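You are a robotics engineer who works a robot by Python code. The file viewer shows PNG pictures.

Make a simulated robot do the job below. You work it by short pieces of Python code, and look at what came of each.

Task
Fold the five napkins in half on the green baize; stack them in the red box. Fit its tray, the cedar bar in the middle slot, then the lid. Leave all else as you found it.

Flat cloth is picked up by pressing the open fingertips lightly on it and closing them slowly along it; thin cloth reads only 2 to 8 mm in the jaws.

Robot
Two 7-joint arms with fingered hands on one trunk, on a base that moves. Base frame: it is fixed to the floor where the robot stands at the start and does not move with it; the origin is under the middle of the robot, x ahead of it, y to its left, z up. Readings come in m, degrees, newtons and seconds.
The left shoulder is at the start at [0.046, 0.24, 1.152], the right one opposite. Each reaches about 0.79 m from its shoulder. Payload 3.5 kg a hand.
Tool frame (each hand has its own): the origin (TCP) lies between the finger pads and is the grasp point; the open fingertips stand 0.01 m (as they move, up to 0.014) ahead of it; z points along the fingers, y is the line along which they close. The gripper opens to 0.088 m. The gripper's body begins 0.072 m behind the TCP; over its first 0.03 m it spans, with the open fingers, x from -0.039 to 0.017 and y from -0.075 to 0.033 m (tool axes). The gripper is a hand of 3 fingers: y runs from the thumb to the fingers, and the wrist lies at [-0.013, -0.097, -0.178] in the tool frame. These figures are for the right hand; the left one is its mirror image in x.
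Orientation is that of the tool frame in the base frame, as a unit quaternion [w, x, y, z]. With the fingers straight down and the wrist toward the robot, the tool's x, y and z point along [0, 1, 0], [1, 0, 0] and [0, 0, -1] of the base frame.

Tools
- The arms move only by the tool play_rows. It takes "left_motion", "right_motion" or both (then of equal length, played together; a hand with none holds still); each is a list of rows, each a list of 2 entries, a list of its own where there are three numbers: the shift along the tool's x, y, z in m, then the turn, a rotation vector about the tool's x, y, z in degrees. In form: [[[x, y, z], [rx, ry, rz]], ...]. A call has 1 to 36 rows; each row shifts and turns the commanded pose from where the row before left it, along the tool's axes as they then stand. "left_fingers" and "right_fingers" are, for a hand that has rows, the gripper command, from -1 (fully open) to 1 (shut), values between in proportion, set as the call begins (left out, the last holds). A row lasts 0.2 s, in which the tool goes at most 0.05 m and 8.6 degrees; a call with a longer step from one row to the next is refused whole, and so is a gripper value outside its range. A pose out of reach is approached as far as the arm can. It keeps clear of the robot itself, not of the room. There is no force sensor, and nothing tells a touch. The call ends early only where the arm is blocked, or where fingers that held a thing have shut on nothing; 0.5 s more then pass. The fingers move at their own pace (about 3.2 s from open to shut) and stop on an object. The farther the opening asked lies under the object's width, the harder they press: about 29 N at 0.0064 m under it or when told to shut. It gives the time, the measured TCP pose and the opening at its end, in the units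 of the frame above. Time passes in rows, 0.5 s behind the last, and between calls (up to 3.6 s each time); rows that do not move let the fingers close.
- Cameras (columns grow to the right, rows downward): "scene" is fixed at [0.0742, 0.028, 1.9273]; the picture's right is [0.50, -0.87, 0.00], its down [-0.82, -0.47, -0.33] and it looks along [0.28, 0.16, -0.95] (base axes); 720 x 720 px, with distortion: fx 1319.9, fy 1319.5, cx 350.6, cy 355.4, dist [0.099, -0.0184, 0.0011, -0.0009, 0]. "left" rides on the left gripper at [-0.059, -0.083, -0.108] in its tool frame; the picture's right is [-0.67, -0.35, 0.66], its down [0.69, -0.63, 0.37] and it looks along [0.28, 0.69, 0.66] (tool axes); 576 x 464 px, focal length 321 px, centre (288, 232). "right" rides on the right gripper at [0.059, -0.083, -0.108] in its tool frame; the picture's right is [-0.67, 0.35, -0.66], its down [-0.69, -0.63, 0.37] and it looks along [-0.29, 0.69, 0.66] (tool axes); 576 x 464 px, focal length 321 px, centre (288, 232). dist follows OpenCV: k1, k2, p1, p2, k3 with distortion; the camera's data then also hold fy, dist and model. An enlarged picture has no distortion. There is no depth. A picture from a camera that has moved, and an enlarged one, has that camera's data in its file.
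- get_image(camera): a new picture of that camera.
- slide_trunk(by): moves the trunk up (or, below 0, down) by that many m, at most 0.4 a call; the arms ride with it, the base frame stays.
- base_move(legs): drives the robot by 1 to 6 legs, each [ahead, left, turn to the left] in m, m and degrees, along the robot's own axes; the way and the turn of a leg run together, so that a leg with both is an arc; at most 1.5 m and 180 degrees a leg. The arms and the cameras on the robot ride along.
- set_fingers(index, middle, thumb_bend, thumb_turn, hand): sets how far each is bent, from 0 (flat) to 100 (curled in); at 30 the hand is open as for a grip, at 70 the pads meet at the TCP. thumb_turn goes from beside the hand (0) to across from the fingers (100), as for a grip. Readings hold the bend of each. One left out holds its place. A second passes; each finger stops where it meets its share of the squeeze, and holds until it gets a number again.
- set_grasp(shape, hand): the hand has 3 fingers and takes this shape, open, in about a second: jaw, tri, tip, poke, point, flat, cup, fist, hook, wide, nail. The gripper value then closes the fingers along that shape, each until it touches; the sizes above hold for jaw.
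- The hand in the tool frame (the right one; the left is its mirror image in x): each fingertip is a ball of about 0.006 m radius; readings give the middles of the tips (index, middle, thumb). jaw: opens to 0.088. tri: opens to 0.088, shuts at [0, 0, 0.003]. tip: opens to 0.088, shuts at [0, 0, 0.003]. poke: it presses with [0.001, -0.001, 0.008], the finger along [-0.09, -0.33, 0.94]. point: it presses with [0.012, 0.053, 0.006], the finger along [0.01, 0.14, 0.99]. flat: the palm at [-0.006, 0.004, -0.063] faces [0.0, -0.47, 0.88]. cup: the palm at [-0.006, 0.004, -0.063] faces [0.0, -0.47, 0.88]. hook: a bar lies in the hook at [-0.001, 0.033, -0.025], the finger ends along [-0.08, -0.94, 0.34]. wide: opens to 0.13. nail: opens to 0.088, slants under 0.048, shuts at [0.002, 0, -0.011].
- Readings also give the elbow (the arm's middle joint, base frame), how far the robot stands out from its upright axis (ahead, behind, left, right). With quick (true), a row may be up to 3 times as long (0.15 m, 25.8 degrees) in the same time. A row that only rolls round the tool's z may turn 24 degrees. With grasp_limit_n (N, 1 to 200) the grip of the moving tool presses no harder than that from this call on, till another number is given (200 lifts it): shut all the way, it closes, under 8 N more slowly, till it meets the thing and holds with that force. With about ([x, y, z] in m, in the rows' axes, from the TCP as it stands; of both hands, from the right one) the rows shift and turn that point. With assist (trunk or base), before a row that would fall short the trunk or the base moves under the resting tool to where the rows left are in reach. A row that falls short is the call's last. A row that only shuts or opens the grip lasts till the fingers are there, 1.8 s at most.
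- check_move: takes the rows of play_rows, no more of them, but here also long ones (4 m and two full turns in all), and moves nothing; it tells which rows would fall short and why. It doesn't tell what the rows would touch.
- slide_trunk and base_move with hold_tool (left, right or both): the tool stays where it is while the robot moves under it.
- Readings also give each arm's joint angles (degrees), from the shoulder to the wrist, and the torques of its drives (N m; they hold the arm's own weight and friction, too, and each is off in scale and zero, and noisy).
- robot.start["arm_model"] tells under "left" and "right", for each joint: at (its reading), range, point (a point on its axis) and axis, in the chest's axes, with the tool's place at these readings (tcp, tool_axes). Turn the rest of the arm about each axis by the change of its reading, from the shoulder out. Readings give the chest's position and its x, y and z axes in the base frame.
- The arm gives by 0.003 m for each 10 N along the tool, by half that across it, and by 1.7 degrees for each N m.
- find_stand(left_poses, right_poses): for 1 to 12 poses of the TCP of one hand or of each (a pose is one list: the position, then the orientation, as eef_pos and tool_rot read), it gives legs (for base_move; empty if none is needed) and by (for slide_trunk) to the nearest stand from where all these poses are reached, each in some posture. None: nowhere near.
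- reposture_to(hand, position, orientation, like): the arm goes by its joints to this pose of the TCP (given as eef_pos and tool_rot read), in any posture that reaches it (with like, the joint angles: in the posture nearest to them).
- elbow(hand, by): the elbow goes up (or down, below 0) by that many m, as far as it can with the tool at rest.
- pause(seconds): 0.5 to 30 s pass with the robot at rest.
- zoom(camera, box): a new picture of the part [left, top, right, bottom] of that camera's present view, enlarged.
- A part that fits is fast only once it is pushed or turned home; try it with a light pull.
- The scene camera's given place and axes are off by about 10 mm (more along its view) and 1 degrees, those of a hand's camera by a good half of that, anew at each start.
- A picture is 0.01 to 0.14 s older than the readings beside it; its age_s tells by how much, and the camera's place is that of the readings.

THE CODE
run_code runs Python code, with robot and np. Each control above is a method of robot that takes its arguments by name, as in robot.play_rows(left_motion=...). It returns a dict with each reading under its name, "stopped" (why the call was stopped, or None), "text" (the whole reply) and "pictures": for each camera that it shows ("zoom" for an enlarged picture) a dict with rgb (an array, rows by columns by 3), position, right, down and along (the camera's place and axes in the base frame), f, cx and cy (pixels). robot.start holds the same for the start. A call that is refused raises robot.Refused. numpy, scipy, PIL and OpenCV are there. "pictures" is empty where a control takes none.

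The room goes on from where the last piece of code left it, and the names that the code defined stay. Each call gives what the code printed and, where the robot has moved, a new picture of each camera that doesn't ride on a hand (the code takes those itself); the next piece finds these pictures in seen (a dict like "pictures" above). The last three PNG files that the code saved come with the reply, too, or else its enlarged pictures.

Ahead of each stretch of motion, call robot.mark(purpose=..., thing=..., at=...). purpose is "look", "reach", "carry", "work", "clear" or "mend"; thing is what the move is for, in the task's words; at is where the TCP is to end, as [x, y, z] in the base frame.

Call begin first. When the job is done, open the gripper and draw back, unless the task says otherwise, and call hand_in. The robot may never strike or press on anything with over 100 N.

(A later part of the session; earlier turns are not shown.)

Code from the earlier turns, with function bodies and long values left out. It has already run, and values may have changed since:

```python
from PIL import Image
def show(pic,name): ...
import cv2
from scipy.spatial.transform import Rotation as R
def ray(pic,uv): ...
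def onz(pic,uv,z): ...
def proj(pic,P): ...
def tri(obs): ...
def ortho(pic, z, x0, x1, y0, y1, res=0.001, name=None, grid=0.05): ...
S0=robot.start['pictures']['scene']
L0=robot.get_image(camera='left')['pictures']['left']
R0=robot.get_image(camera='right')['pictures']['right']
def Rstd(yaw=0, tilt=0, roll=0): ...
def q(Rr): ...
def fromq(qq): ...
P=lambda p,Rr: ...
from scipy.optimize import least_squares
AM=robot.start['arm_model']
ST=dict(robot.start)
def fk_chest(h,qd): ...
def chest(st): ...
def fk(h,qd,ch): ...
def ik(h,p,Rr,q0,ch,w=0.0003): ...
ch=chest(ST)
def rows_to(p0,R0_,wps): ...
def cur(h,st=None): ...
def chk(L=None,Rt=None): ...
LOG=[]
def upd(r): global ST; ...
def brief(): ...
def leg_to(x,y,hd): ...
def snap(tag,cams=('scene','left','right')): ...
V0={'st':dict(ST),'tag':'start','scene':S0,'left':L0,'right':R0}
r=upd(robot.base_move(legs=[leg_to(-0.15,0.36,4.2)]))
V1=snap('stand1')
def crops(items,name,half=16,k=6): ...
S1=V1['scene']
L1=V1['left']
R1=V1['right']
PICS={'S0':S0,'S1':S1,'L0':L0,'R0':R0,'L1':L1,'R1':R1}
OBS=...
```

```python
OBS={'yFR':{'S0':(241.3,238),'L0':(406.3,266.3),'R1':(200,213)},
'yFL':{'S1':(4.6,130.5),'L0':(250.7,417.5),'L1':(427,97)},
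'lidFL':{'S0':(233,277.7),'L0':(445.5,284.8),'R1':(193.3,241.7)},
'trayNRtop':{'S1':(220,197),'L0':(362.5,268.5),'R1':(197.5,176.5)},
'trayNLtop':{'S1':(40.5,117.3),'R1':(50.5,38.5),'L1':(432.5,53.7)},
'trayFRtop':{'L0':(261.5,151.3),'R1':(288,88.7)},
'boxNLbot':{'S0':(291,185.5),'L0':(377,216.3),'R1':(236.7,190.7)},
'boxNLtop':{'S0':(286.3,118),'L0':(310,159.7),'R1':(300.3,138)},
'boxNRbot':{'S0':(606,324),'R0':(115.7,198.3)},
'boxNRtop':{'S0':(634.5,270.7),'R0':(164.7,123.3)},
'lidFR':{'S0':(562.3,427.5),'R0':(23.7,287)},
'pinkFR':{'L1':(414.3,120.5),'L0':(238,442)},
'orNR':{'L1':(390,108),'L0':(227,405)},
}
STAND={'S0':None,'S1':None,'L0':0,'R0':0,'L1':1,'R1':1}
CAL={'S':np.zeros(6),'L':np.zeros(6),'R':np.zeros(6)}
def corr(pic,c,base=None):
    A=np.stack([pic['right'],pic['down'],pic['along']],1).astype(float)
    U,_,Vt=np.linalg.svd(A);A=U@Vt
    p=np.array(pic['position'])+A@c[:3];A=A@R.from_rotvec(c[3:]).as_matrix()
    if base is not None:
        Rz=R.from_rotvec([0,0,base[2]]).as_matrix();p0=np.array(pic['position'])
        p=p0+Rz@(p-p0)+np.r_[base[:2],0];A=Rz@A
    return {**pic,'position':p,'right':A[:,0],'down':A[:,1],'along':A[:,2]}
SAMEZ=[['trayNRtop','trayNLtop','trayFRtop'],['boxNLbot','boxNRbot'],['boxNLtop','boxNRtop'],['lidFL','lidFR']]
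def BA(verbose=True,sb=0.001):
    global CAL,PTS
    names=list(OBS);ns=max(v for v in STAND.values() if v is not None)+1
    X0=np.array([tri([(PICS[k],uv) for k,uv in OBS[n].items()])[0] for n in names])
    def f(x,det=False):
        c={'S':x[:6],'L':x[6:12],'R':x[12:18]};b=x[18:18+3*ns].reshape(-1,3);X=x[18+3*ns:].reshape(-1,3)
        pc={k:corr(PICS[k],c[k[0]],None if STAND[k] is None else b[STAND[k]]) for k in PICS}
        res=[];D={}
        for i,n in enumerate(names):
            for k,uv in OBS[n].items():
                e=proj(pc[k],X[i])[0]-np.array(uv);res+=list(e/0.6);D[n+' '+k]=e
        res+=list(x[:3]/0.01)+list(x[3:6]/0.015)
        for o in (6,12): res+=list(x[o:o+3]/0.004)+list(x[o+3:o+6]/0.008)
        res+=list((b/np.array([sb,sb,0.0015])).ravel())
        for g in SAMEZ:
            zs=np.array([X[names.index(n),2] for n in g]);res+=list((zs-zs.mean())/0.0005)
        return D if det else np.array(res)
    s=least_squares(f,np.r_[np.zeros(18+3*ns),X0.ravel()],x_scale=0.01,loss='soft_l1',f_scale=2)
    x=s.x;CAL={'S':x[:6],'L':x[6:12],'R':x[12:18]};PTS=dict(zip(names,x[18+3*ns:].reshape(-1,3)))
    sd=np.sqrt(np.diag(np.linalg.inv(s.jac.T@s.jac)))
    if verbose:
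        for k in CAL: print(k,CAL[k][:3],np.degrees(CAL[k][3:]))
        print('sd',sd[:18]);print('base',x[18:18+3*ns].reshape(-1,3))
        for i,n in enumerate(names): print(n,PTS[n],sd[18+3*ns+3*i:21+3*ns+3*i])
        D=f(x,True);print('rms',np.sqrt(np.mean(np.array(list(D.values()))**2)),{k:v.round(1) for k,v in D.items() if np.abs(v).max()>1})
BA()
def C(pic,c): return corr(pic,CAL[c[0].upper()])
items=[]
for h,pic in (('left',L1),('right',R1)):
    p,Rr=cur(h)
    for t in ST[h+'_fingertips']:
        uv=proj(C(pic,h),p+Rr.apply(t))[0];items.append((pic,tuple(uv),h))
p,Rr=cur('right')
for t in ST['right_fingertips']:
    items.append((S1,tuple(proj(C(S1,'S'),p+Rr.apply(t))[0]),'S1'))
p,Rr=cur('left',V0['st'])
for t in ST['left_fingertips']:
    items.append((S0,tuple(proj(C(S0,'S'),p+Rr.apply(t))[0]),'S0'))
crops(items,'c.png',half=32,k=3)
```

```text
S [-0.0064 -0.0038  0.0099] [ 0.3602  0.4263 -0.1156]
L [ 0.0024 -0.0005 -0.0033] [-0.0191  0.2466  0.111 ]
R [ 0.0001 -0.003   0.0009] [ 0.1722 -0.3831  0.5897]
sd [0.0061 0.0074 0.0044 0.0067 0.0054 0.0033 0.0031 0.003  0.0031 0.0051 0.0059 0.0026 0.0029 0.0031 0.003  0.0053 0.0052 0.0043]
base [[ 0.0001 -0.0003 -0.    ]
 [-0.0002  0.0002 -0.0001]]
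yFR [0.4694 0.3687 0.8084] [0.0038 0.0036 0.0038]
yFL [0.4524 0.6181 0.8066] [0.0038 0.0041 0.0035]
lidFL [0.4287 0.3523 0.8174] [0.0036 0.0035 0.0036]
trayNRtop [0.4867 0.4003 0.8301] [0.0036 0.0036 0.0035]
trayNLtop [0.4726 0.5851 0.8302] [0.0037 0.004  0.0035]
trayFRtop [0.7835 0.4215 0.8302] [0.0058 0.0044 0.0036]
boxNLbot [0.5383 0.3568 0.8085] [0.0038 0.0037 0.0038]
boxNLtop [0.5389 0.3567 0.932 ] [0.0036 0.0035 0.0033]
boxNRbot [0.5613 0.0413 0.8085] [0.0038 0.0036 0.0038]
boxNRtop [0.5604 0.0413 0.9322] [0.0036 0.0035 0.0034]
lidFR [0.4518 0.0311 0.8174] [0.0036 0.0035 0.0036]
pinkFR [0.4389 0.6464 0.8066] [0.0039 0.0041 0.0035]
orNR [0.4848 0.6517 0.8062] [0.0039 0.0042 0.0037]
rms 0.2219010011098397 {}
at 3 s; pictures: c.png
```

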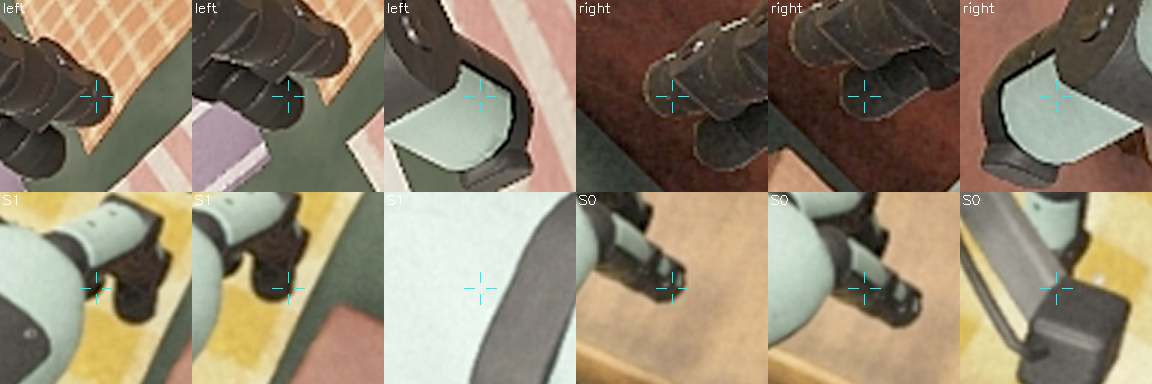

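```python
def zm(cam,box): return robot.zoom(camera=cam,box=[int(v) for v in box])['pictures']['zoom']
def drawtips(pic,h,cam,st=None):
    st=st or ST
    im=np.clip(255*(pic['rgb']/255.)**0.6,0,255).astype(np.uint8).copy();pc=C(pic,cam);p,Rr=cur(h,st)
    for t in st[h+'_fingertips']:
        X=p+Rr.apply(t);uv=proj(pc,X)[0];d=(X-pc['position'])@pc['along']
        cv2.circle(im,(int(uv[0]),int(uv[1])),int(0.006*pc['f']/d),(0,255,255),1);cv2.circle(im,(int(uv[0]),int(uv[1])),1,(0,255,255),1)
    return im
ZL=zm('left',[200,190,300,270]);ZR=zm('right',[276,190,376,270]);ZLt=zm('left',[290,370,390,450]);ZRt=zm('right',[186,380,286,460])
for z in (ZL,ZR): print({k:v for k,v in z.items() if k!='rgb'})
Image.fromarray(np.vstack([np.hstack([drawtips(ZL,'left','L'),drawtips(ZR,'right','R')]),np.hstack([drawtips(ZLt,'left','L'),drawtips(ZRt,'right','R')])])).save('c.png')
ZS=zm('scene',[130,200,250,320]);print({k:v for k,v in ZS.items() if k!='rgb'})
Image.fromarray(drawtips(ZS,'right','S')).save('d.png')
```

```text
{'position': array([0.1457, 0.7146, 1.1047]), 'right': array([-0.3067, -0.6914, -0.6542]), 'down': array([-0.6704,  0.6448, -0.3671]), 'along': array([ 0.6756,  0.326 , -0.6613]), 'f': 1847.4, 'cx': 506.9, 'cy': 243.5, 'age_s': 0.033}
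{'position': array([0.23  , 0.3731, 1.1138]), 'right': array([ 0.389 , -0.6469,  0.656 ]), 'down': array([-0.5894, -0.722 , -0.3625]), 'along': array([ 0.708 , -0.2456, -0.6621]), 'f': 1847.4, 'cx': 69.1, 'cy': 243.5, 'age_s': 0.052}
{'position': array([0.0742, 0.028 , 1.9273]), 'right': array([ 0.4992, -0.8665,  0.    ]), 'down': array([-0.8191, -0.4719, -0.3263]), 'along': array([ 0.2828,  0.1629, -0.9453]), 'f': 7933.6, 'cx': 1322.4, 'cy': 932.6, 'age_s': 0.048}
at 3 s; pictures: c.png, d.png
```

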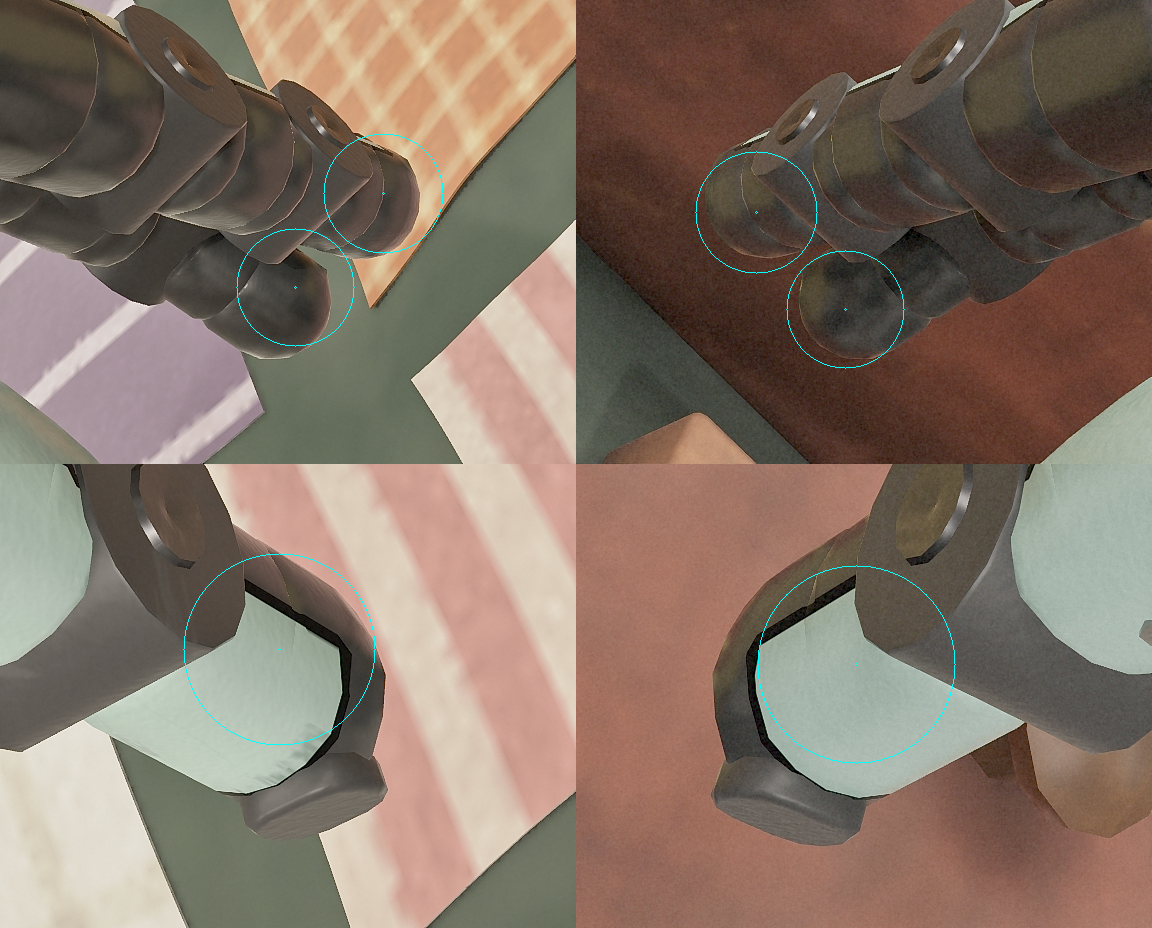

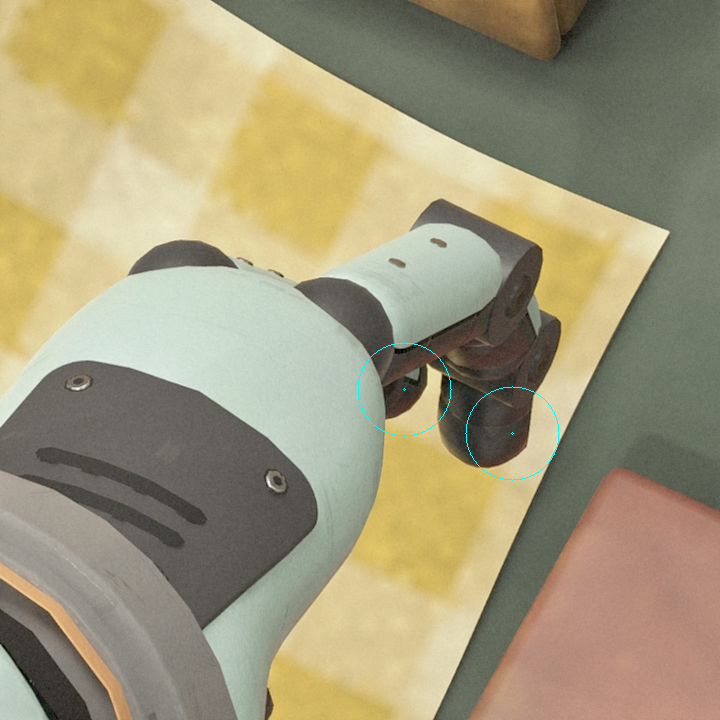

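```python
KNOWN=[]  # (pic, cam, world point, uv, sigma px)
def addtip(pic,cam,h,i,uv,sg,st=None):
    st=st or ST;p,Rr=cur(h,st);KNOWN.append((pic,cam,p+Rr.apply(st[h+'_fingertips'][i]),np.array(uv,float),sg))
addtip(ZL,'L','left',0,(363,203),6);addtip(ZL,'L','left',1,(273,301),6)
addtip(ZR,'R','right',0,(183,201),6);addtip(ZR,'R','right',1,(280,302),6)
addtip(ZS,'S','right',1,(484,423),8)
def BA(verbose=True,sb=0.001):
    global CAL,PTS
    names=list(OBS);ns=max(v for v in STAND.values() if v is not None)+1
    X0=np.array([tri([(PICS[k],uv) for k,uv in OBS[n].items()])[0] for n in names])
    def f(x,det=False):
        c={'S':x[:6],'L':x[6:12],'R':x[12:18]};b=x[18:18+3*ns].reshape(-1,3);X=x[18+3*ns:].reshape(-1,3)
        pc={k:corr(PICS[k],c[k[0]],None if STAND[k] is None else b[STAND[k]]) for k in PICS}
        res=[];D={}
        for i,n in enumerate(names):
            for k,uv in OBS[n].items():
                e=proj(pc[k],X[i])[0]-np.array(uv);res+=list(e/0.6);D[n+' '+k]=e
        for j,(pic,cam,Xw,uv,sg) in enumerate(KNOWN):
            e=(proj(corr(pic,c[cam]),Xw)[0]-uv)/sg;res+=list(e);D['known%d'%j]=e*0.6
        res+=list(x[:3]/0.01)+list(x[3:6]/0.015)
        for o in (6,12): res+=list(x[o:o+3]/0.004)+list(x[o+3:o+6]/0.008)
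        res+=list((b/np.array([sb,sb,0.0015])).ravel())
        for g in SAMEZ:
            zs=np.array([X[names.index(n),2] for n in g]);res+=list((zs-zs.mean())/0.0005)
        return D if det else np.array(res)
    s=least_squares(f,np.r_[np.zeros(18+3*ns),X0.ravel()],x_scale=0.01,loss='soft_l1',f_scale=2)
    x=s.x;CAL={'S':x[:6],'L':x[6:12],'R':x[12:18]};PTS=dict(zip(names,x[18+3*ns:].reshape(-1,3)))
    sd=np.sqrt(np.diag(np.linalg.inv(s.jac.T@s.jac)))
    if verbose:
        for k in CAL: print(k,CAL[k][:3],np.degrees(CAL[k][3:]))
        print('sd',sd[:18]);print('base',x[18:18+3*ns].reshape(-1,3))
        for i,n in enumerate(names): print(n,PTS[n],sd[18+3*ns+3*i:21+3*ns+3*i])
        D=f(x,True);print('rms',np.sqrt(np.mean(np.array(list(D.values()))**2)),{k:v.round(1) for k,v in D.items() if np.abs(v).max()>0.9})
BA()
ZT=0.807
a=ortho(C(S0,'S'),ZT,0.15,0.52,0.3,0.67,res=0.0007);b=ortho(C(R1,'R'),ZT,0.15,0.52,0.3,0.67,res=0.0007);c=ortho(C(L0,'L'),ZT,0.15,0.52,0.3,0.67,res=0.0007);d=ortho(C(L1,'L'),ZT,0.15,0.52,0.3,0.67,res=0.0007)
Image.fromarray(np.vstack([np.hstack([a,b]),np.hstack([c,d])])).save('o1.png')
print(onz(C(S0,'S'),(104,477),ZT))
```

```text
S [-0.0032 -0.0015  0.0134] [ 0.4553  0.396  -0.1349]
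L [ 0.0042 -0.0016 -0.0011] [0.0072 0.3215 0.1093]
R [-0.0004 -0.0022  0.0041] [ 0.1144 -0.3084  0.6017]
sd [0.0049 0.0058 0.0027 0.0055 0.0047 0.0025 0.0011 0.001  0.0019 0.0048 0.0056 0.0022 0.001  0.0009 0.0019 0.0048 0.0047 0.0032]
base [[ 0.0002 -0.0007 -0.0001]
 [-0.0002 -0.0001 -0.0002]]
yFR [0.4711 0.3667 0.8055] [0.002  0.0012 0.0026]
yFL [0.454  0.6159 0.8041] [0.002  0.0019 0.0021]
lidFL [0.4304 0.3503 0.8145] [0.0018 0.0011 0.0023]
trayNRtop [0.4883 0.3982 0.8275] [0.0019 0.0012 0.0021]
trayNLtop [0.4742 0.5829 0.8276] [0.002  0.0018 0.002 ]
trayFRtop [0.785  0.4192 0.8276] [0.0043 0.0021 0.0021]
boxNLbot [0.54   0.3548 0.8058] [0.0023 0.0013 0.0025]
boxNLtop [0.5404 0.3546 0.9295] [0.0017 0.001  0.0016]
boxNRbot [0.5631 0.0393 0.8058] [0.0022 0.0015 0.0026]
boxNRtop [0.5618 0.0393 0.9297] [0.0018 0.0012 0.0017]
lidFR [0.4536 0.0293 0.8146] [0.0018 0.0013 0.0024]
pinkFR [0.4405 0.6443 0.804 ] [0.0021 0.002  0.0021]
orNR [0.4865 0.6495 0.8037] [0.0023 0.0021 0.0022]
rms 0.2286688995080191 {}
[0.2199 0.3502 0.807 ]
at 3 s; pictures: o1.png
```

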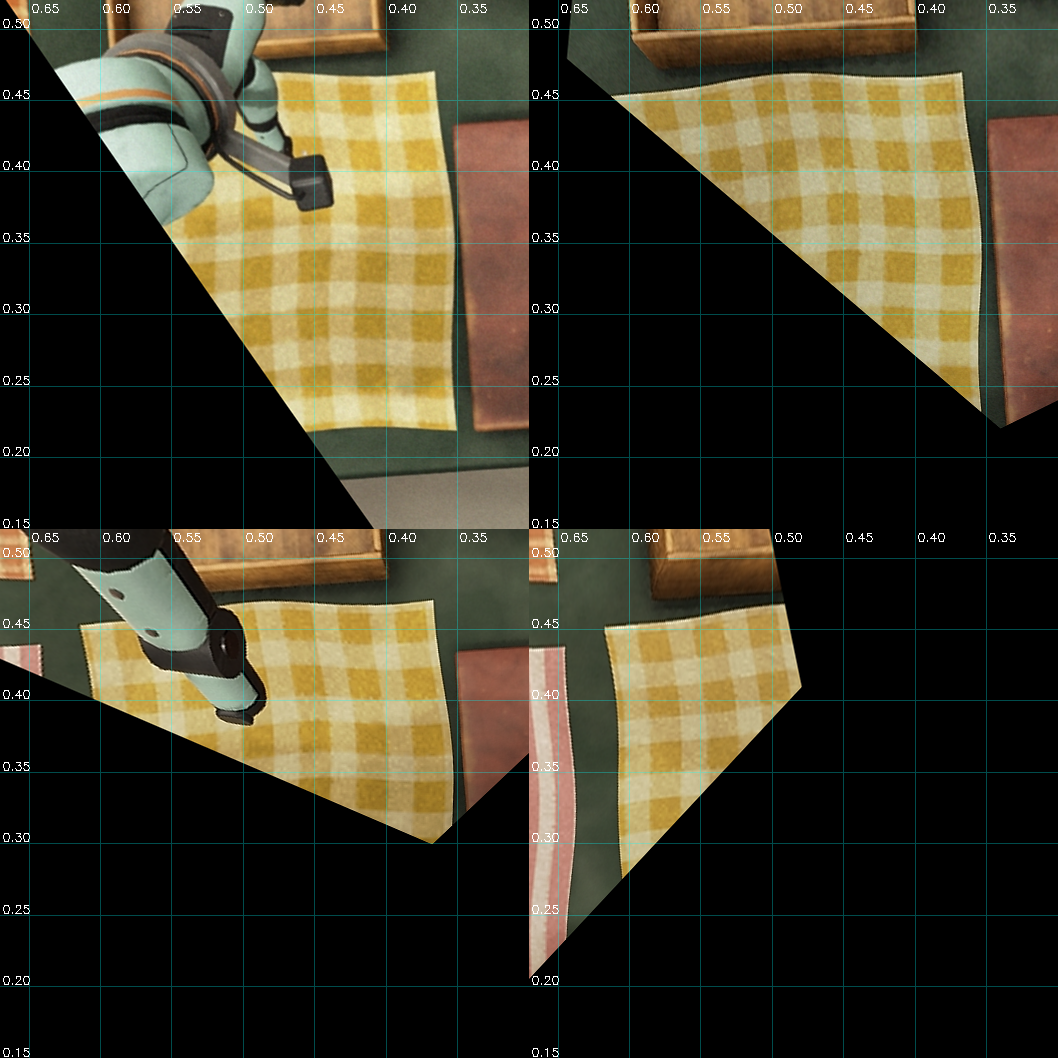

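```python
from scipy.spatial.transform import Slerp
from scipy.interpolate import PchipInterpolator
TH=4.0
def tv(a,b,c=0.,th=None):
    t=np.radians(TH if th is None else th);return np.array([a*np.cos(t)-b*np.sin(t),a*np.sin(t)+b*np.cos(t),c])
def gv(w): return float(np.clip(1-w/0.044,-1,1))
CMD={h:cur(h) for h in ('left','right')}
def resync(): 
    for h in ('left','right'): CMD[h]=cur(h)
def plan(paths,v=0.03,w=6.,n=None,ease=True):
    # paths: {hand:[(p,R),...]} with equally many waypoints; one smooth path through them
    m=len(next(iter(paths.values())));seg=np.zeros(m);full={}
    for h,wp in paths.items():
        f=[CMD[h]]+[(np.array(p,float),Rr) for p,Rr in wp];full[h]=f
        seg=np.maximum(seg,[max(np.linalg.norm(f[i+1][0]-f[i][0])/v,np.degrees((f[i][1].inv()*f[i+1][1]).magnitude())/w,1e-3) for i in range(m)])
    s=np.r_[0,np.cumsum(seg)];n=n or max(1,int(np.ceil(s[-1]*(1.15 if ease else 1))))
    while True:
        if ease and n>=4:
            sp=np.ones(n);sp[0]=0.55;sp[-1]=0.4;sp[-2]=0.8
        else: sp=np.ones(n)
        u=np.minimum(np.cumsum(sp)/sp.sum()*s[-1],s[-1]);out={};ok=True
        for h,f in full.items():
            Pp=PchipInterpolator(s,np.array([a for a,b in f]))(u);Rs=Slerp(s,R.concatenate([b for a,b in f]))(u)
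            out[h]=[(Pp[i],Rs[i]) for i in range(n)]
            rows=rows_to(*CMD[h],out[h])
            if max(np.linalg.norm(r[0]) for r in rows)>0.049 or max(np.linalg.norm(r[1]) for r in rows)>8.4: ok=False
        if ok: return out
        n+=1
def short(t): return '\n'.join(l for l in t.split('\n') if 'fingertips' not in l)
def check(pl):
    try: return short(robot.check_move(**{h+'_motion':rows_to(*CMD[h],pl[h]) for h in pl})['text'])
    except robot.Refused as e: return 'REF '+str(e)
def play(pl,fing=None,force=False,**kw):
    if not force:
        t=check(pl)
        if 'every row is in reach' not in t: raise RuntimeError(t)
    a={h+'_motion':rows_to(*CMD[h],pl[h]) for h in pl}
    if fing is not None:
        for h in pl:
            f=fing.get(h) if isinstance(fing,dict) else fing
            if f is not None: a[h+'_fingers']=f
    r=upd(robot.play_rows(**a,**kw))
    for h in pl:
        CMD[h]=pl[h][-1];p,Rr=cur(h)
        print(h,'at',p,'err mm',((p-CMD[h][0])*1000).round(1),'deg',(Rr*CMD[h][1].inv()).as_rotvec(degrees=True).round(1),'open',ST[h+'_opening'],'rows',len(pl[h]))
    if r.get('stopped'): resync();raise RuntimeError(r['stopped'])
    return r
ZT=0.803
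cy=np.array([0.337,0.4835,0]);th=3.8;HS=0.09
def both(c,z,th,tilt=0,dx=0,hs=None):
    hs=hs or HS
    return {'left':(np.r_[c[:2],0]+tv(dx,hs,z,th),Rstd(th,tilt)),'right':(np.r_[c[:2],0]+tv(dx,-hs,z,th),Rstd(th,tilt))}
def W(*l): return {h:[x[h] for x in l] for h in l[0]}
pl=plan(W(both(cy,0.88,th)))
full=W(both(cy,0.88,th),both(cy,0.815,th),both(cy,0.92,th,0,-0.01),both(cy,0.88,th,25,0.07),both(cy,0.825,th,45,0.11))
print(check(full))
print(check(pl))
```

```text
left hand would fall short: row 5 (row 5: the arm is stretched; short by 0.009 m and 3.0 degrees; the last pose is in reach with the trunk moved by -0.1 m; with assist the robot looks for a place from which the rows are in reach)
right hand would fall short: row 5 (row 5: joint 7 at its end (1 is at the shoulder); short by 0.035 m and 10.0 degrees; the last pose is in reach with the trunk moved by -0.2 m; with assist the robot looks for a place from which the rows are in reach)
every row is in reach
at 3 s; pictures: scene
```

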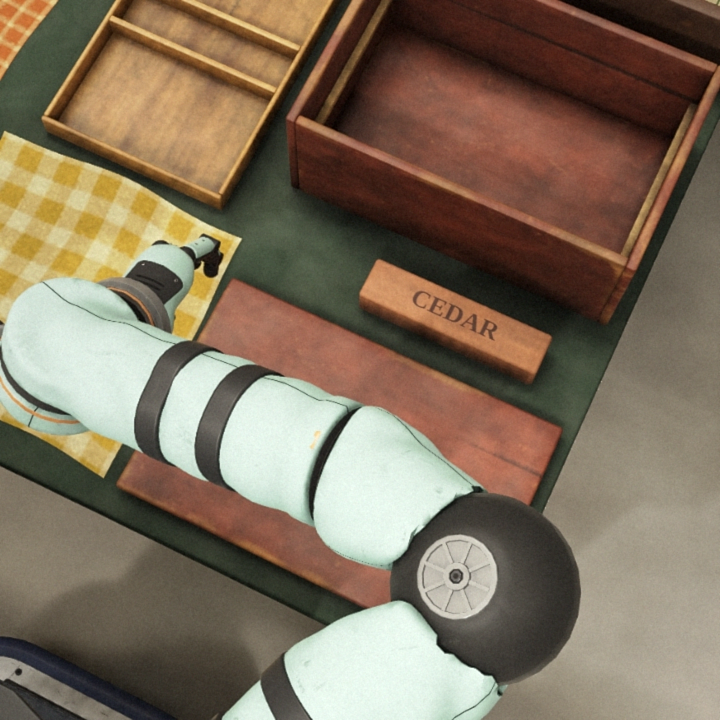

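```python
ch=chest(ST)
def track(h,wps,q0,ch,verbose=True):
    out=[]
    for p,Rr in wps:
        q0,e=ik(h,p,Rr,q0,ch,w=0.002);out.append((q0,e))
        if verbose: print(h,p.round(3),q0.round(0),round(e,4),'elbow',fk(h,q0,ch)[2][3].round(2))
    return out
full=W(both(cy,0.88,th),both(cy,0.815,th),both(cy,0.92,th,0,-0.04),both(cy,0.88,th,20,0.03),both(cy,0.825,th,40,0.07))
track('left',full['left'],ST['left_joint angles'],ch)
track('right',full['right'],ST['right_joint angles'],ch)
qa=np.array(ST['left_joint angles'])*np.array([1,1,-1,1,-1,-1,-1])
track('right',full['right'],qa,ch)
track('right',full['right'],[40,50,-50,100,-90,60,-60],ch)
print(check(full))
for tl,dx in [(30,0.07),(30,0.11),(35,0.05),(40,0.03),(45,0.0)]:
    print(tl,dx,check(W(both(cy,0.88,th),both(cy,0.815,th),both(cy,0.92,th,0,dx-0.11),both(cy,0.88,th,tl/2,dx-0.04),both(cy,0.825,th,tl,dx))))
```

```text
left [0.331 0.573 0.88 ] [  34.   36.  -25.  118.   59. -113.   81.] 0.0001 elbow [0.04 0.76 0.94]
left [0.331 0.573 0.815] [ 29.  36. -30. 113.  47. -98.  76.] 0.0 elbow [0.02 0.76 0.93]
left [0.291 0.571 0.92 ] [  37.   44.  -27.  130.   72. -124.   97.] 0.0 elbow [0.05 0.79 0.97]
left [0.361 0.575 0.88 ] [  49.   36.  -28.   96.   85. -124.   84.] 0.0 elbow [0.11 0.74 0.99]
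left [0.401 0.578 0.825] [  62.   24.  -29.   52.   86. -121.   65.] 0.0001 elbow [0.16 0.67 1.02]
right [0.343 0.394 0.88 ] [  98.   31.  -98.  103. -155.   84.  -98.] 0.0 elbow [0.24 0.12 1.18]
right [0.343 0.394 0.815] [  91.   27. -102.   97. -161.   80.  -93.] 0.0 elbow [0.24 0.13 1.14]
right [0.303 0.391 0.92 ] [ 104.   34.  -98.  114. -153.   90.  -95.] 0.0 elbow [0.24 0.11 1.22]
right [0.373 0.396 0.88 ] [  94.   28.  -89.   80. -128.   82. -128.] 0.0 elbow [0.24 0.12 1.16]
right [0.413 0.398 0.825] [  92.    6. -101.   25.  -93.   85. -169.] 0.0075 elbow [0.22 0.23 1.11]
right [0.343 0.394 0.88 ] [  92.   32.  -91.  103. -161.   90. -105.] 0.0001 elbow [0.24 0.1  1.15]
right [0.343 0.394 0.815] [  91.   27. -102.   97. -161.   80.  -93.] 0.0 elbow [0.24 0.13 1.14]
right [0.303 0.391 0.92 ] [ 104.   34.  -98.  114. -153.   90.  -95.] 0.0 elbow [0.24 0.11 1.22]
right [0.373 0.396 0.88 ] [  94.   28.  -88.   80. -128.   82. -128.] 0.0 elbow [0.24 0.12 1.16]
right [0.413 0.398 0.825] [  92.    6. -101.   25.  -93.   85. -169.] 0.0075 elbow [0.22 0.23 1.11]
right [0.343 0.394 0.88 ] [ 100.   31. -100.  103. -154.   82.  -96.] 0.0 elbow [0.24 0.12 1.19]
right [0.343 0.394 0.815] [  92.   27. -103.   97. -160.   79.  -92.] 0.0 elbow [0.24 0.13 1.14]
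right [0.303 0.391 0.92 ] [ 105.   34.  -99.  114. -152.   89.  -93.] 0.0 elbow [0.24 0.11 1.22]
right [0.373 0.396 0.88 ] [  94.   28.  -90.   80. -127.   81. -127.] 0.0 elbow [0.24 0.13 1.16]
right [0.413 0.398 0.825] [  92.    6. -101.   25.  -93.   85. -169.] 0.0075 elbow [0.22 0.23 1.11]
right hand would fall short: row 5 (row 5: joint 7 at its end (1 is at the shoulder); short by 0.004 m and 1.0 degrees; the last pose is in reach with the trunk moved by -0.1 m; with assist the robot looks for a place from which the rows are in reach)
30 0.07 every row is in reach
30 0.11 right hand would fall short: row 5 (row 5: the arm is stretched; short by 0.006 m and 1.0 degrees; the last pose is in reach with the trunk moved by -0.1 m; with assist the robot looks for a place from which the rows are in reach)
35 0.05 every row is in reach
40 0.03 every row is in reach
45 0.0 every row is in reach
at 3 s; pictures: scene
```

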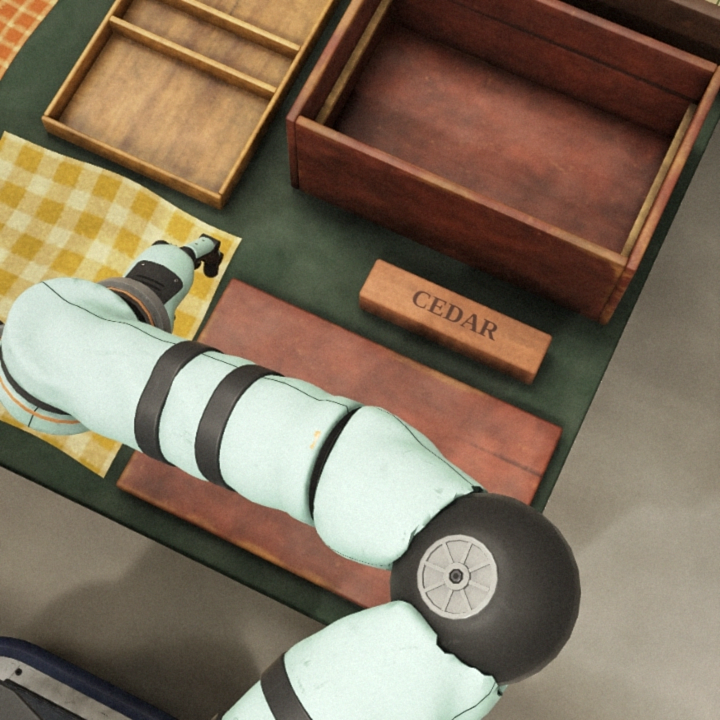

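```python
bx,by,bh=ST['robot x, y, heading']
def rel(a,b): return np.array([bx,by,0])+tv(a,b,0,bh)
for tl in (0,15,30,45):
    for x in (0.58,0.62,0.66,0.70,0.74):
        t=check(W(both(rel(0.5,0),0.9,bh),both(rel(x,0),0.82,bh,tl)))
        import re
        print(tl,x,'OK' if 'every' in t else [ (l[:5],re.findall(r'short by [\d.]+|moved by [-\d.]+|another posture|base [^;]*',l)) for l in t.split('\n')])
rng=np.random.default_rng(0)
for h in ('right','left'):
    rg=np.array(AM[h]['range']);p,Rr=both(rel(0.52,0),0.82,bh,10)[h];sol=[]
    for i in range(60):
        s,e=ik(h,p,Rr,rng.uniform(rg[:,0]+10,rg[:,1]-10),ch)
        if e<0.002: sol.append(np.r_[s,np.minimum(s-rg[:,0],rg[:,1]-s).min(),fk(h,s,ch)[2][3][2]])
    sol=np.array(sol);print(h);print(sol[np.argsort(-sol[:,7])][:14].round(2))
```

```text
0 0.58 OK
0 0.62 OK
0 0.66 OK
0 0.7 OK
0 0.74 [('left ', ['short by 0.021', 'moved by -0.1']), ('right', ['short by 0.022', 'moved by -0.1'])]
15 0.58 OK
15 0.62 OK
15 0.66 OK
15 0.7 [('left ', ['short by 0.021', 'moved by -0.15']), ('right', ['short by 0.021', 'moved by -0.15'])]
15 0.74 [('left ', ['short by 0.054', 'moved by -0.2']), ('right', ['short by 0.055', 'moved by -0.2'])]
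30 0.58 OK
30 0.62 OK
30 0.66 [('left ', ['short by 0.023', 'moved by -0.15']), ('right', ['short by 0.026', 'moved by -0.15'])]
30 0.7 [('left ', ['short by 0.051', 'moved by -0.15']), ('right', ['short by 0.054', 'moved by -0.15'])]
30 0.74 [('left ', ['short by 0.082', 'base 0.1 m ahead and 0.0 to the left and the trunk moved by -0.15']), ('right', ['short by 0.084', 'base 0.1 m ahead and 0.0 to the left and the trunk moved by -0.15'])]
45 0.58 [('left ', ['short by 0.006', 'moved by -0.1']), ('right', ['short by 0.012', 'moved by -0.1'])]
45 0.62 [('left ', ['short by 0.024', 'moved by -0.2']), ('right', ['short by 0.031', 'moved by -0.2'])]
45 0.66 [('left ', ['short by 0.048', 'moved by -0.15']), ('right', ['short by 0.053', 'moved by -0.2'])]
45 0.7 [('left ', ['short by 0.076', 'base 0.1 m ahead and 0.0 to the left and the trunk moved by -0.15']), ('right', ['short by 0.079', 'base 0.1 m ahead and 0.0 to the left and the trunk moved by -0.15'])]
45 0.74 [('left ', ['short by 0.103', 'base 0.2 m ahead and 0.0 to the left and the trunk moved by -0.15']), ('right', ['short by 0.107', 'base 0.2 m ahead and 0.0 to the left and the trunk moved by -0.15'])]
right
[[  63.73   38.2   -64.87   95.31   68.31  -91.92   97.36   48.69    1.04]
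 [  64.62   38.6   -66.12   95.34   68.6   -91.05   97.79   48.66    1.04]
 [  64.67   38.62  -66.19   95.34   68.62  -91.01   97.82   48.66    1.04]
 [  65.11   38.81  -66.82   95.36   68.76  -90.57   98.03   48.64    1.04]
 [  66.25   39.28  -68.41   95.39   69.11  -89.47   98.56   48.61    1.05]
 [  87.52   41.9   -97.43   95.57   73.29  -68.71  106.86   48.43    1.14]
 [  83.52   42.23  -92.01   95.59   72.76  -72.72  105.4    48.41    1.13]
 [  45.35   22.25  -36.1    94.49   56.77 -110.26   83.31   45.25    0.94]
 [  40.62   13.96  -26.53   94.2    49.75 -114.4    75.7    36.96    0.92]
 [ 102.99   36.83 -118.91   95.22   74.54  -51.51  113.02   28.09    1.21]
 [ 104.88   35.7  -121.67   95.13 -131.15   49.09  -91.8    25.33    1.21]
 [ 105.47   35.34 -122.53   95.12   74.58  -48.32  114.23   24.47    1.22]
 [  36.21    1.4   -14.06   93.9    37.34 -116.25   62.7    24.4     0.9 ]
 [  35.33   -2.79  -10.12   93.84   32.78 -115.82   57.97   20.21    0.9 ]]
left
[[  55.76   34.23  -53.53   95.51   65.18  -99.54   93.11   48.49    1.  ]
 [  58.59   36.2   -57.74   95.63   66.51  -96.7    94.87   48.37    1.01]
 [  66.96   40.34  -69.67   95.89   69.4   -88.51   99.1    48.11    1.05]
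 [  86.67   42.69  -96.49   96.05   73.05  -69.44  106.73   47.95    1.14]
 [  42.2    18.26  -30.43   94.8    53.29 -112.98   79.35   41.26    0.93]
 [  94.57   41.06 -107.29   95.93   73.82  -61.21  109.69   39.71    1.17]
 [ 100.8    38.61 -115.99   95.76   74.17  -54.15  112.27   31.01    1.2 ]
 [  36.89    5.51  -17.31   94.46   41.47 -116.45   66.77   28.51    0.9 ]
 [  99.04   39.4  -113.52   95.8  -135.81   56.21  -98.4    28.19    1.19]
 [  97.17   40.16 -110.9    95.85 -137.2    58.34 -100.48   26.8     1.18]
 [  35.15   -1.71  -10.51   94.34   33.84 -116.19   58.82   21.29    0.89]
 [  87.43   42.58  -97.55   96.02 -144.58   68.66 -110.71   19.42    1.14]
 [  34.72   -4.36   -8.04   94.31   30.9  -115.73   55.77   18.64    0.89]
 [  86.36   42.7   -96.09   96.03 -145.42   69.74 -111.82   18.58    1.14]]
at 3 s; pictures: scene
```

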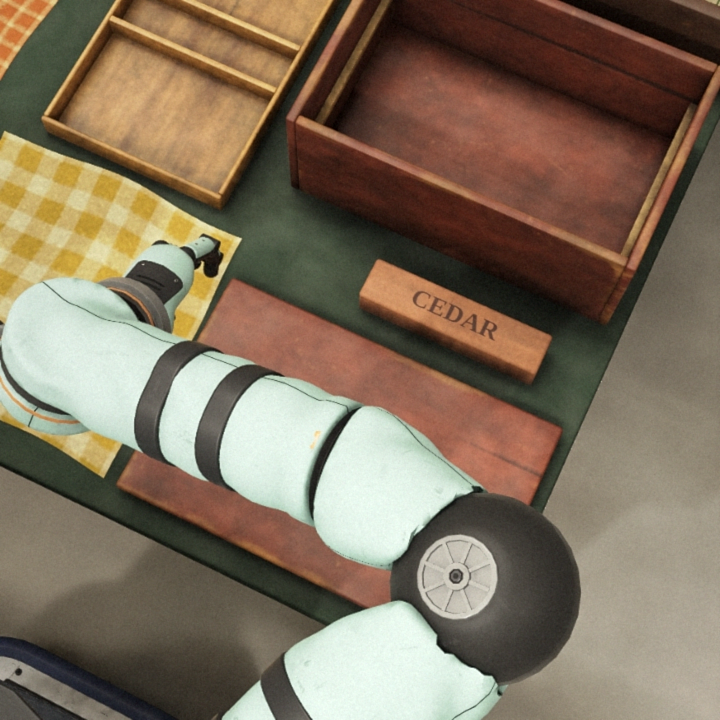

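```python
p,Rr=both(cy,0.95,th)['right']
qg,e=ik('right',p,Rr,[64,42,-62,110,72,-105,100],ch,w=0.003);print(qg,e)
q0=np.array(ST['right_joint angles'])
for s in np.linspace(0,1,11):
    pp,Rm,pts=fk('right',q0+(qg-q0)*s,ch);print(round(s,1),pp,'z-axis',Rm[:,2].round(2),'wrist',pts[5],'elbow',pts[3].round(2))
```

```text
[  77.4506   29.8326  -62.5024  106.2338   79.6691 -118.5078  122.5725] 6.0490413614256437e-05
0.0 [0.3138 0.3179 1.0079] z-axis [ 0. -0. -1.] wrist [0.2178 0.2998 1.1858] elbow [0.2  0.03 1.27]
0.1 [0.2538 0.3899 0.996 ] z-axis [-0.33  0.4  -0.86] wrist [0.2203 0.3103 1.1795] elbow [0.21 0.03 1.26]
0.2 [0.2049 0.4579 1.0255] z-axis [-0.49  0.75 -0.45] wrist [0.2226 0.3203 1.1735] elbow [0.22 0.04 1.24]
0.3 [0.1906 0.5106 1.0823] z-axis [-0.34  0.94  0.04] wrist [0.2249 0.3297 1.1676] elbow [0.22 0.05 1.22]
0.4 [0.2184 0.5399 1.1384] z-axis [0.08 0.93 0.36] wrist [0.2272 0.3385 1.1619] elbow [0.23 0.05 1.2 ]
0.5 [0.2756 0.544  1.1671] z-axis [0.57 0.75 0.34] wrist [0.2296 0.3467 1.1563] elbow [0.23 0.06 1.19]
0.6 [0.3376 0.5274 1.1564] z-axis [0.87 0.5  0.02] wrist [0.2323 0.354  1.1509] elbow [0.23 0.07 1.17]
0.7 [0.3812 0.4976 1.1119] z-axis [ 0.87  0.27 -0.41] wrist [0.2354 0.3605 1.1454] elbow [0.23 0.07 1.15]
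0.8 [0.3939 0.4621 1.0509] z-axis [ 0.64  0.12 -0.76] wrist [0.2388 0.3662 1.1398] elbow [0.23 0.08 1.13]
0.9 [0.3772 0.4263 0.9926] z-axis [ 0.31  0.04 -0.95] wrist [0.2428 0.3708 1.134 ] elbow [0.23 0.09 1.11]
1.0 [0.343  0.3937 0.95  ] z-axis [ 0.  0. -1.] wrist [0.2472 0.3745 1.1278] elbow [0.23 0.09 1.09]
at 3 s; pictures: none, as the robot has not moved
```

```python
robot.mark(purpose='reach',thing='yellow napkin',at=[0.331,0.573,0.818])
pl=plan(W(both(cy,0.87,th)))
play(pl,fing=gv(0.05))
print(ST['left_fingertips'],ST['right_fingertips'],ST['left_bend']);brief()
V2=snap('hover yellow');show(V2['left'],'l.png');show(V2['right'],'r.png')
a=ortho(C(V2['left'],'L'),ZT,0.15,0.55,0.45,0.85,res=0.0007);b=ortho(C(V2['right'],'R'),ZT,0.15,0.55,0.12,0.52,res=0.0007)
Image.fromarray(np.hstack([a,b])).save('o1.png')
```

```text
left at [0.33   0.5728 0.8719] err mm [-1.  -0.5  1.9] deg [-0.2 -0.  -0.3] open 0.0502 rows 11
right at [0.3412 0.3932 0.8711] err mm [-1.8 -0.5  1.1] deg [-0.1 -0.1 -0.1] open 0.0498 rows 11
[[-0.0056, 0.0307, 0.0041], [0.0096, 0.0316, 0.0028], [0.0003, -0.0327, 0.0031]] [[0.0055, 0.0311, 0.0039], [-0.0088, 0.0306, 0.0035], [0.0005, -0.0299, 0.0031]] [47.0, 47.0, 48.0, 100.0]
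clock 6.3; robot x, y, heading [-0.1466, 0.3592, 3.7]; left_eef_pos [0.33, 0.5728, 0.8719]; left_opening 0.0502; right_eef_pos [0.3412, 0.3932, 0.8711]; right_opening 0.0498; chest position [-0.1355, 0.3597, 1.1562];
at 6 s; pictures: scene, l.png, r.png, o1.png
```

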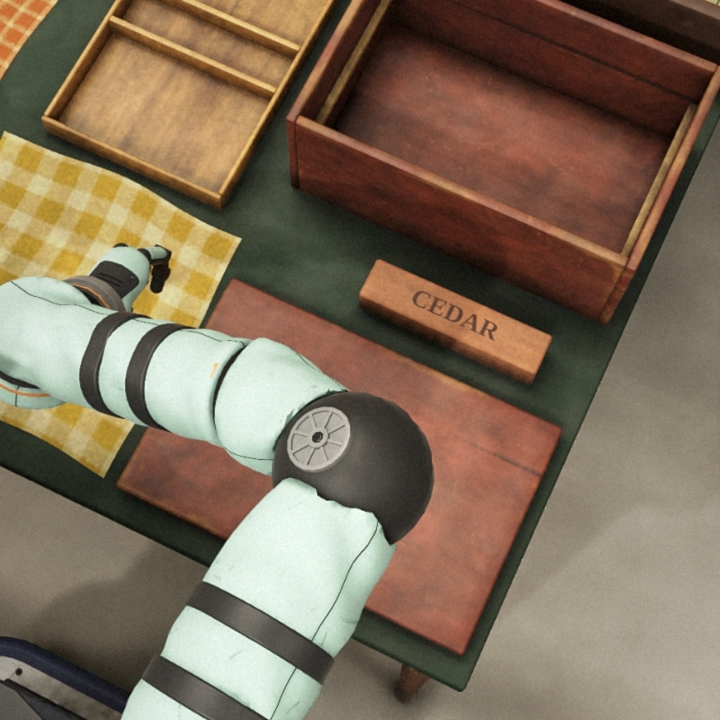

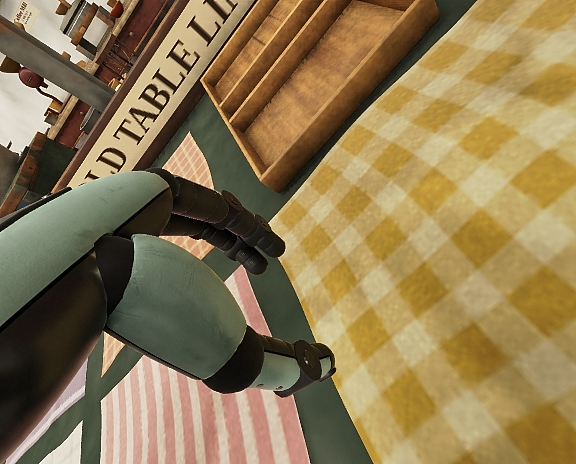

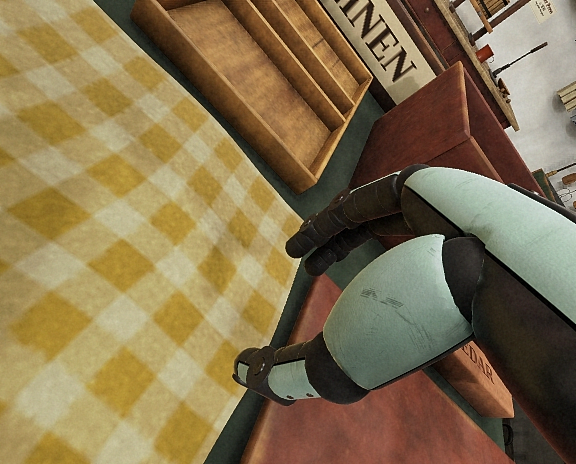

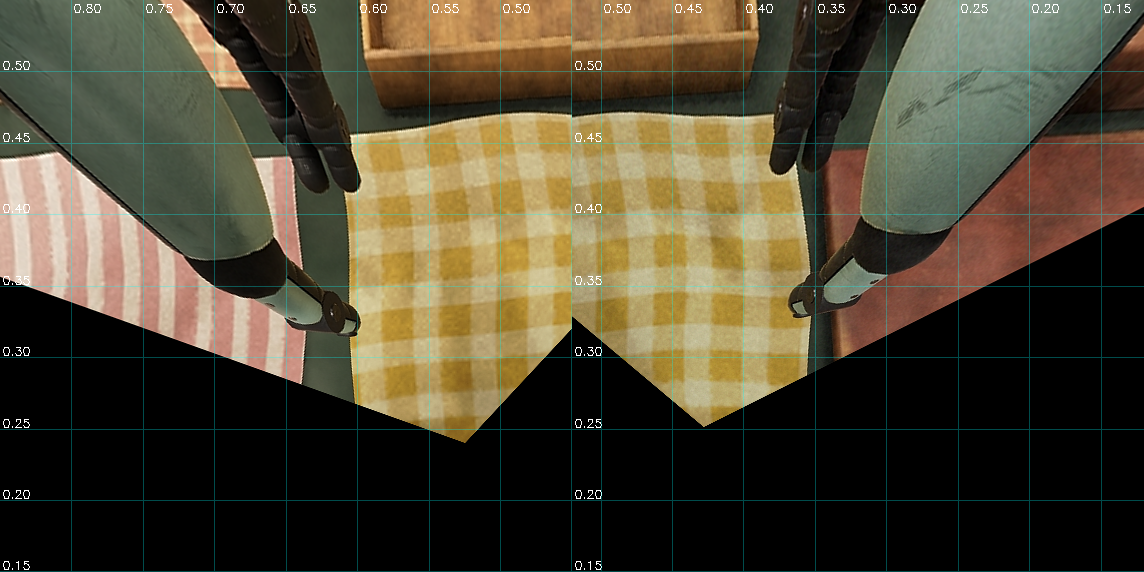

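```python
def tq(): print('tq L',ST['left_joint torques'],'R',ST['right_joint torques'])
tq()
pl=plan(W(both(cy,0.825,th),both(cy,0.8125,th)),v=0.012)
play(pl);tq()
print(ST['left_fingertips'],ST['right_fingertips'],ST['left_bend'],ST['right_bend'])
V3=snap('touch yellow')
def tipzoom(name='t.png'):
    a=zm('left',[200,180,440,420]);b=zm('right',[136,180,376,420])
    Image.fromarray(np.hstack([a['rgb'],b['rgb']])).save(name);return a,b
tipzoom()
```

```text
tq L [11.39, 4.7, 5.76, 2.14, -0.17, -0.02, 0.06] R [13.06, 3.87, 6.1, -0.6, -0.4, 0.03, 0.05]
left at [0.3296 0.5733 0.8139] err mm [-1.4 -0.   1.4] deg [ 0.   0.  -0.3] open 0.0502 rows 6
right at [0.3426 0.393  0.814 ] err mm [-0.4 -0.7  1.5] deg [-0.1 -0.1 -0.1] open 0.0498 rows 6
tq L [10.54, 4.21, 5.68, 3.15, -0.2, 0.01, 0.1] R [13.41, 4.18, 5.65, -0.14, -0.47, 0.07, 0.12]
[[-0.0056, 0.0307, 0.0041], [0.0096, 0.0316, 0.0028], [0.0003, -0.0327, 0.0031]] [[0.0055, 0.0311, 0.0039], [-0.0088, 0.0306, 0.0035], [0.0005, -0.0299, 0.0031]] [47.0, 47.0, 48.0, 100.0] [47.0, 48.0, 48.0, 100.0]
at 8 s; pictures: scene, t.png
```

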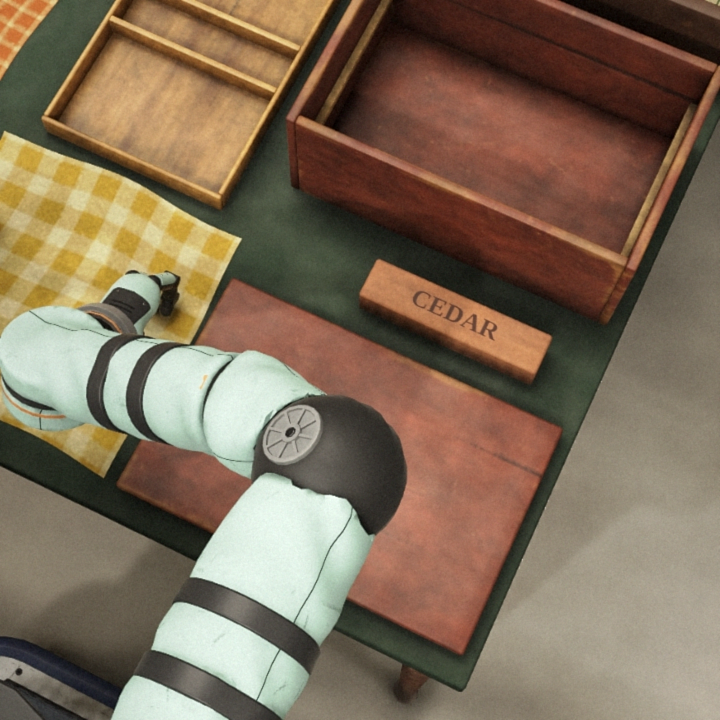

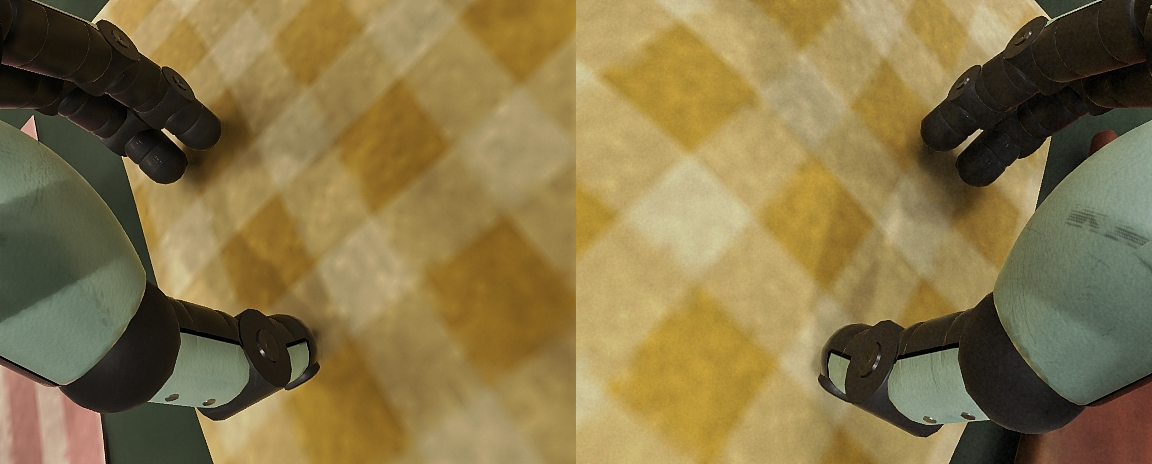

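```python
pl=plan(W(both(cy,0.809,th)),v=0.002,ease=False)
play(pl);tq()
print(ST['left_fingertips'],ST['right_fingertips'],ST['left_bend'],ST['right_bend'])
tipzoom();
```

```text
left at [0.3298 0.5733 0.8112] err mm [-1.2 -0.   2.2] deg [-0.2 -0.  -0.3] open 0.0502 rows 2
right at [0.3422 0.3934 0.811 ] err mm [-0.8 -0.3  2. ] deg [ 0.  -0.2 -0.1] open 0.0498 rows 2
tq L [10.83, 3.85, 4.96, 2.4, -0.23, -0.02, 0.04] R [12.54, 2.95, 5.36, -0.15, -0.26, -0.08, 0.14]
[[-0.0056, 0.0307, 0.0041], [0.0096, 0.0316, 0.0028], [0.0003, -0.0327, 0.0031]] [[0.0055, 0.0311, 0.0039], [-0.0088, 0.0306, 0.0035], [0.0012, -0.032, 0.0025]] [47.0, 47.0, 48.0, 100.0] [47.0, 48.0, 48.0, 100.0]
at 9 s; pictures: scene, t.png
```

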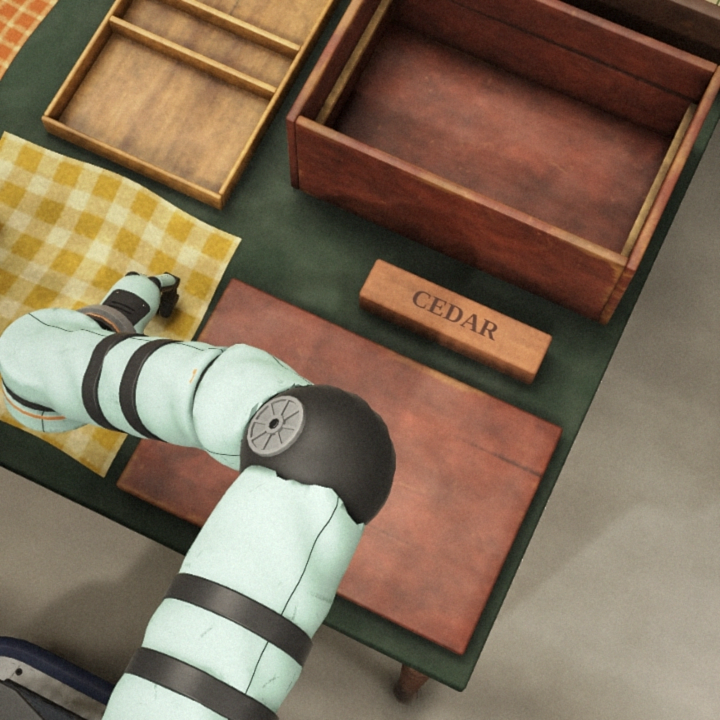

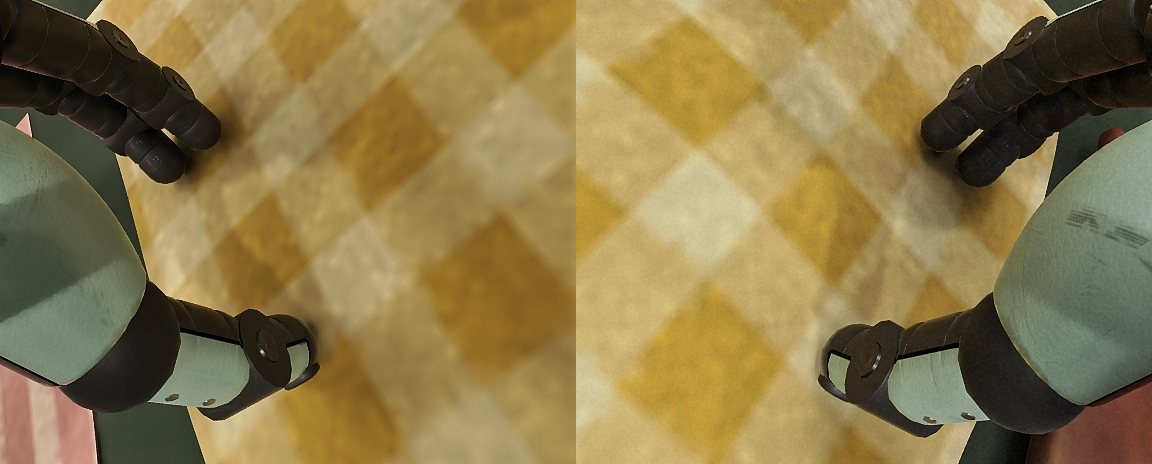

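```python
pl=plan(W(both(cy,0.806,th)),v=0.003,ease=False)
play(pl);tq()
print(ST['left_fingertips'],ST['right_fingertips'],ST['left_bend'],ST['right_bend'])
tipzoom();
```

```text
left at [0.3299 0.5732 0.8109] err mm [-1.1 -0.1  4.9] deg [ 0.  -0.3 -0.3] open 0.0502 rows 2
right at [0.3423 0.3933 0.8109] err mm [-0.7 -0.4  4.9] deg [ 0.  -0.2  0. ] open 0.0498 rows 2
tq L [7.6, 3.86, 3.0, 1.72, 0.21, -0.06, 0.06] R [10.02, 3.39, 3.06, 0.23, 0.29, 0.04, 0.07]
[[-0.0046, 0.031, 0.0034], [0.0096, 0.0316, 0.0028], [0.0003, -0.0327, 0.0031]] [[0.0057, 0.0309, 0.0031], [-0.0088, 0.0306, 0.0035], [-0.0001, -0.0322, 0.0022]] [47.0, 47.0, 47.0, 100.0] [47.0, 48.0, 48.0, 100.0]
at 10 s; pictures: scene, t.png
```

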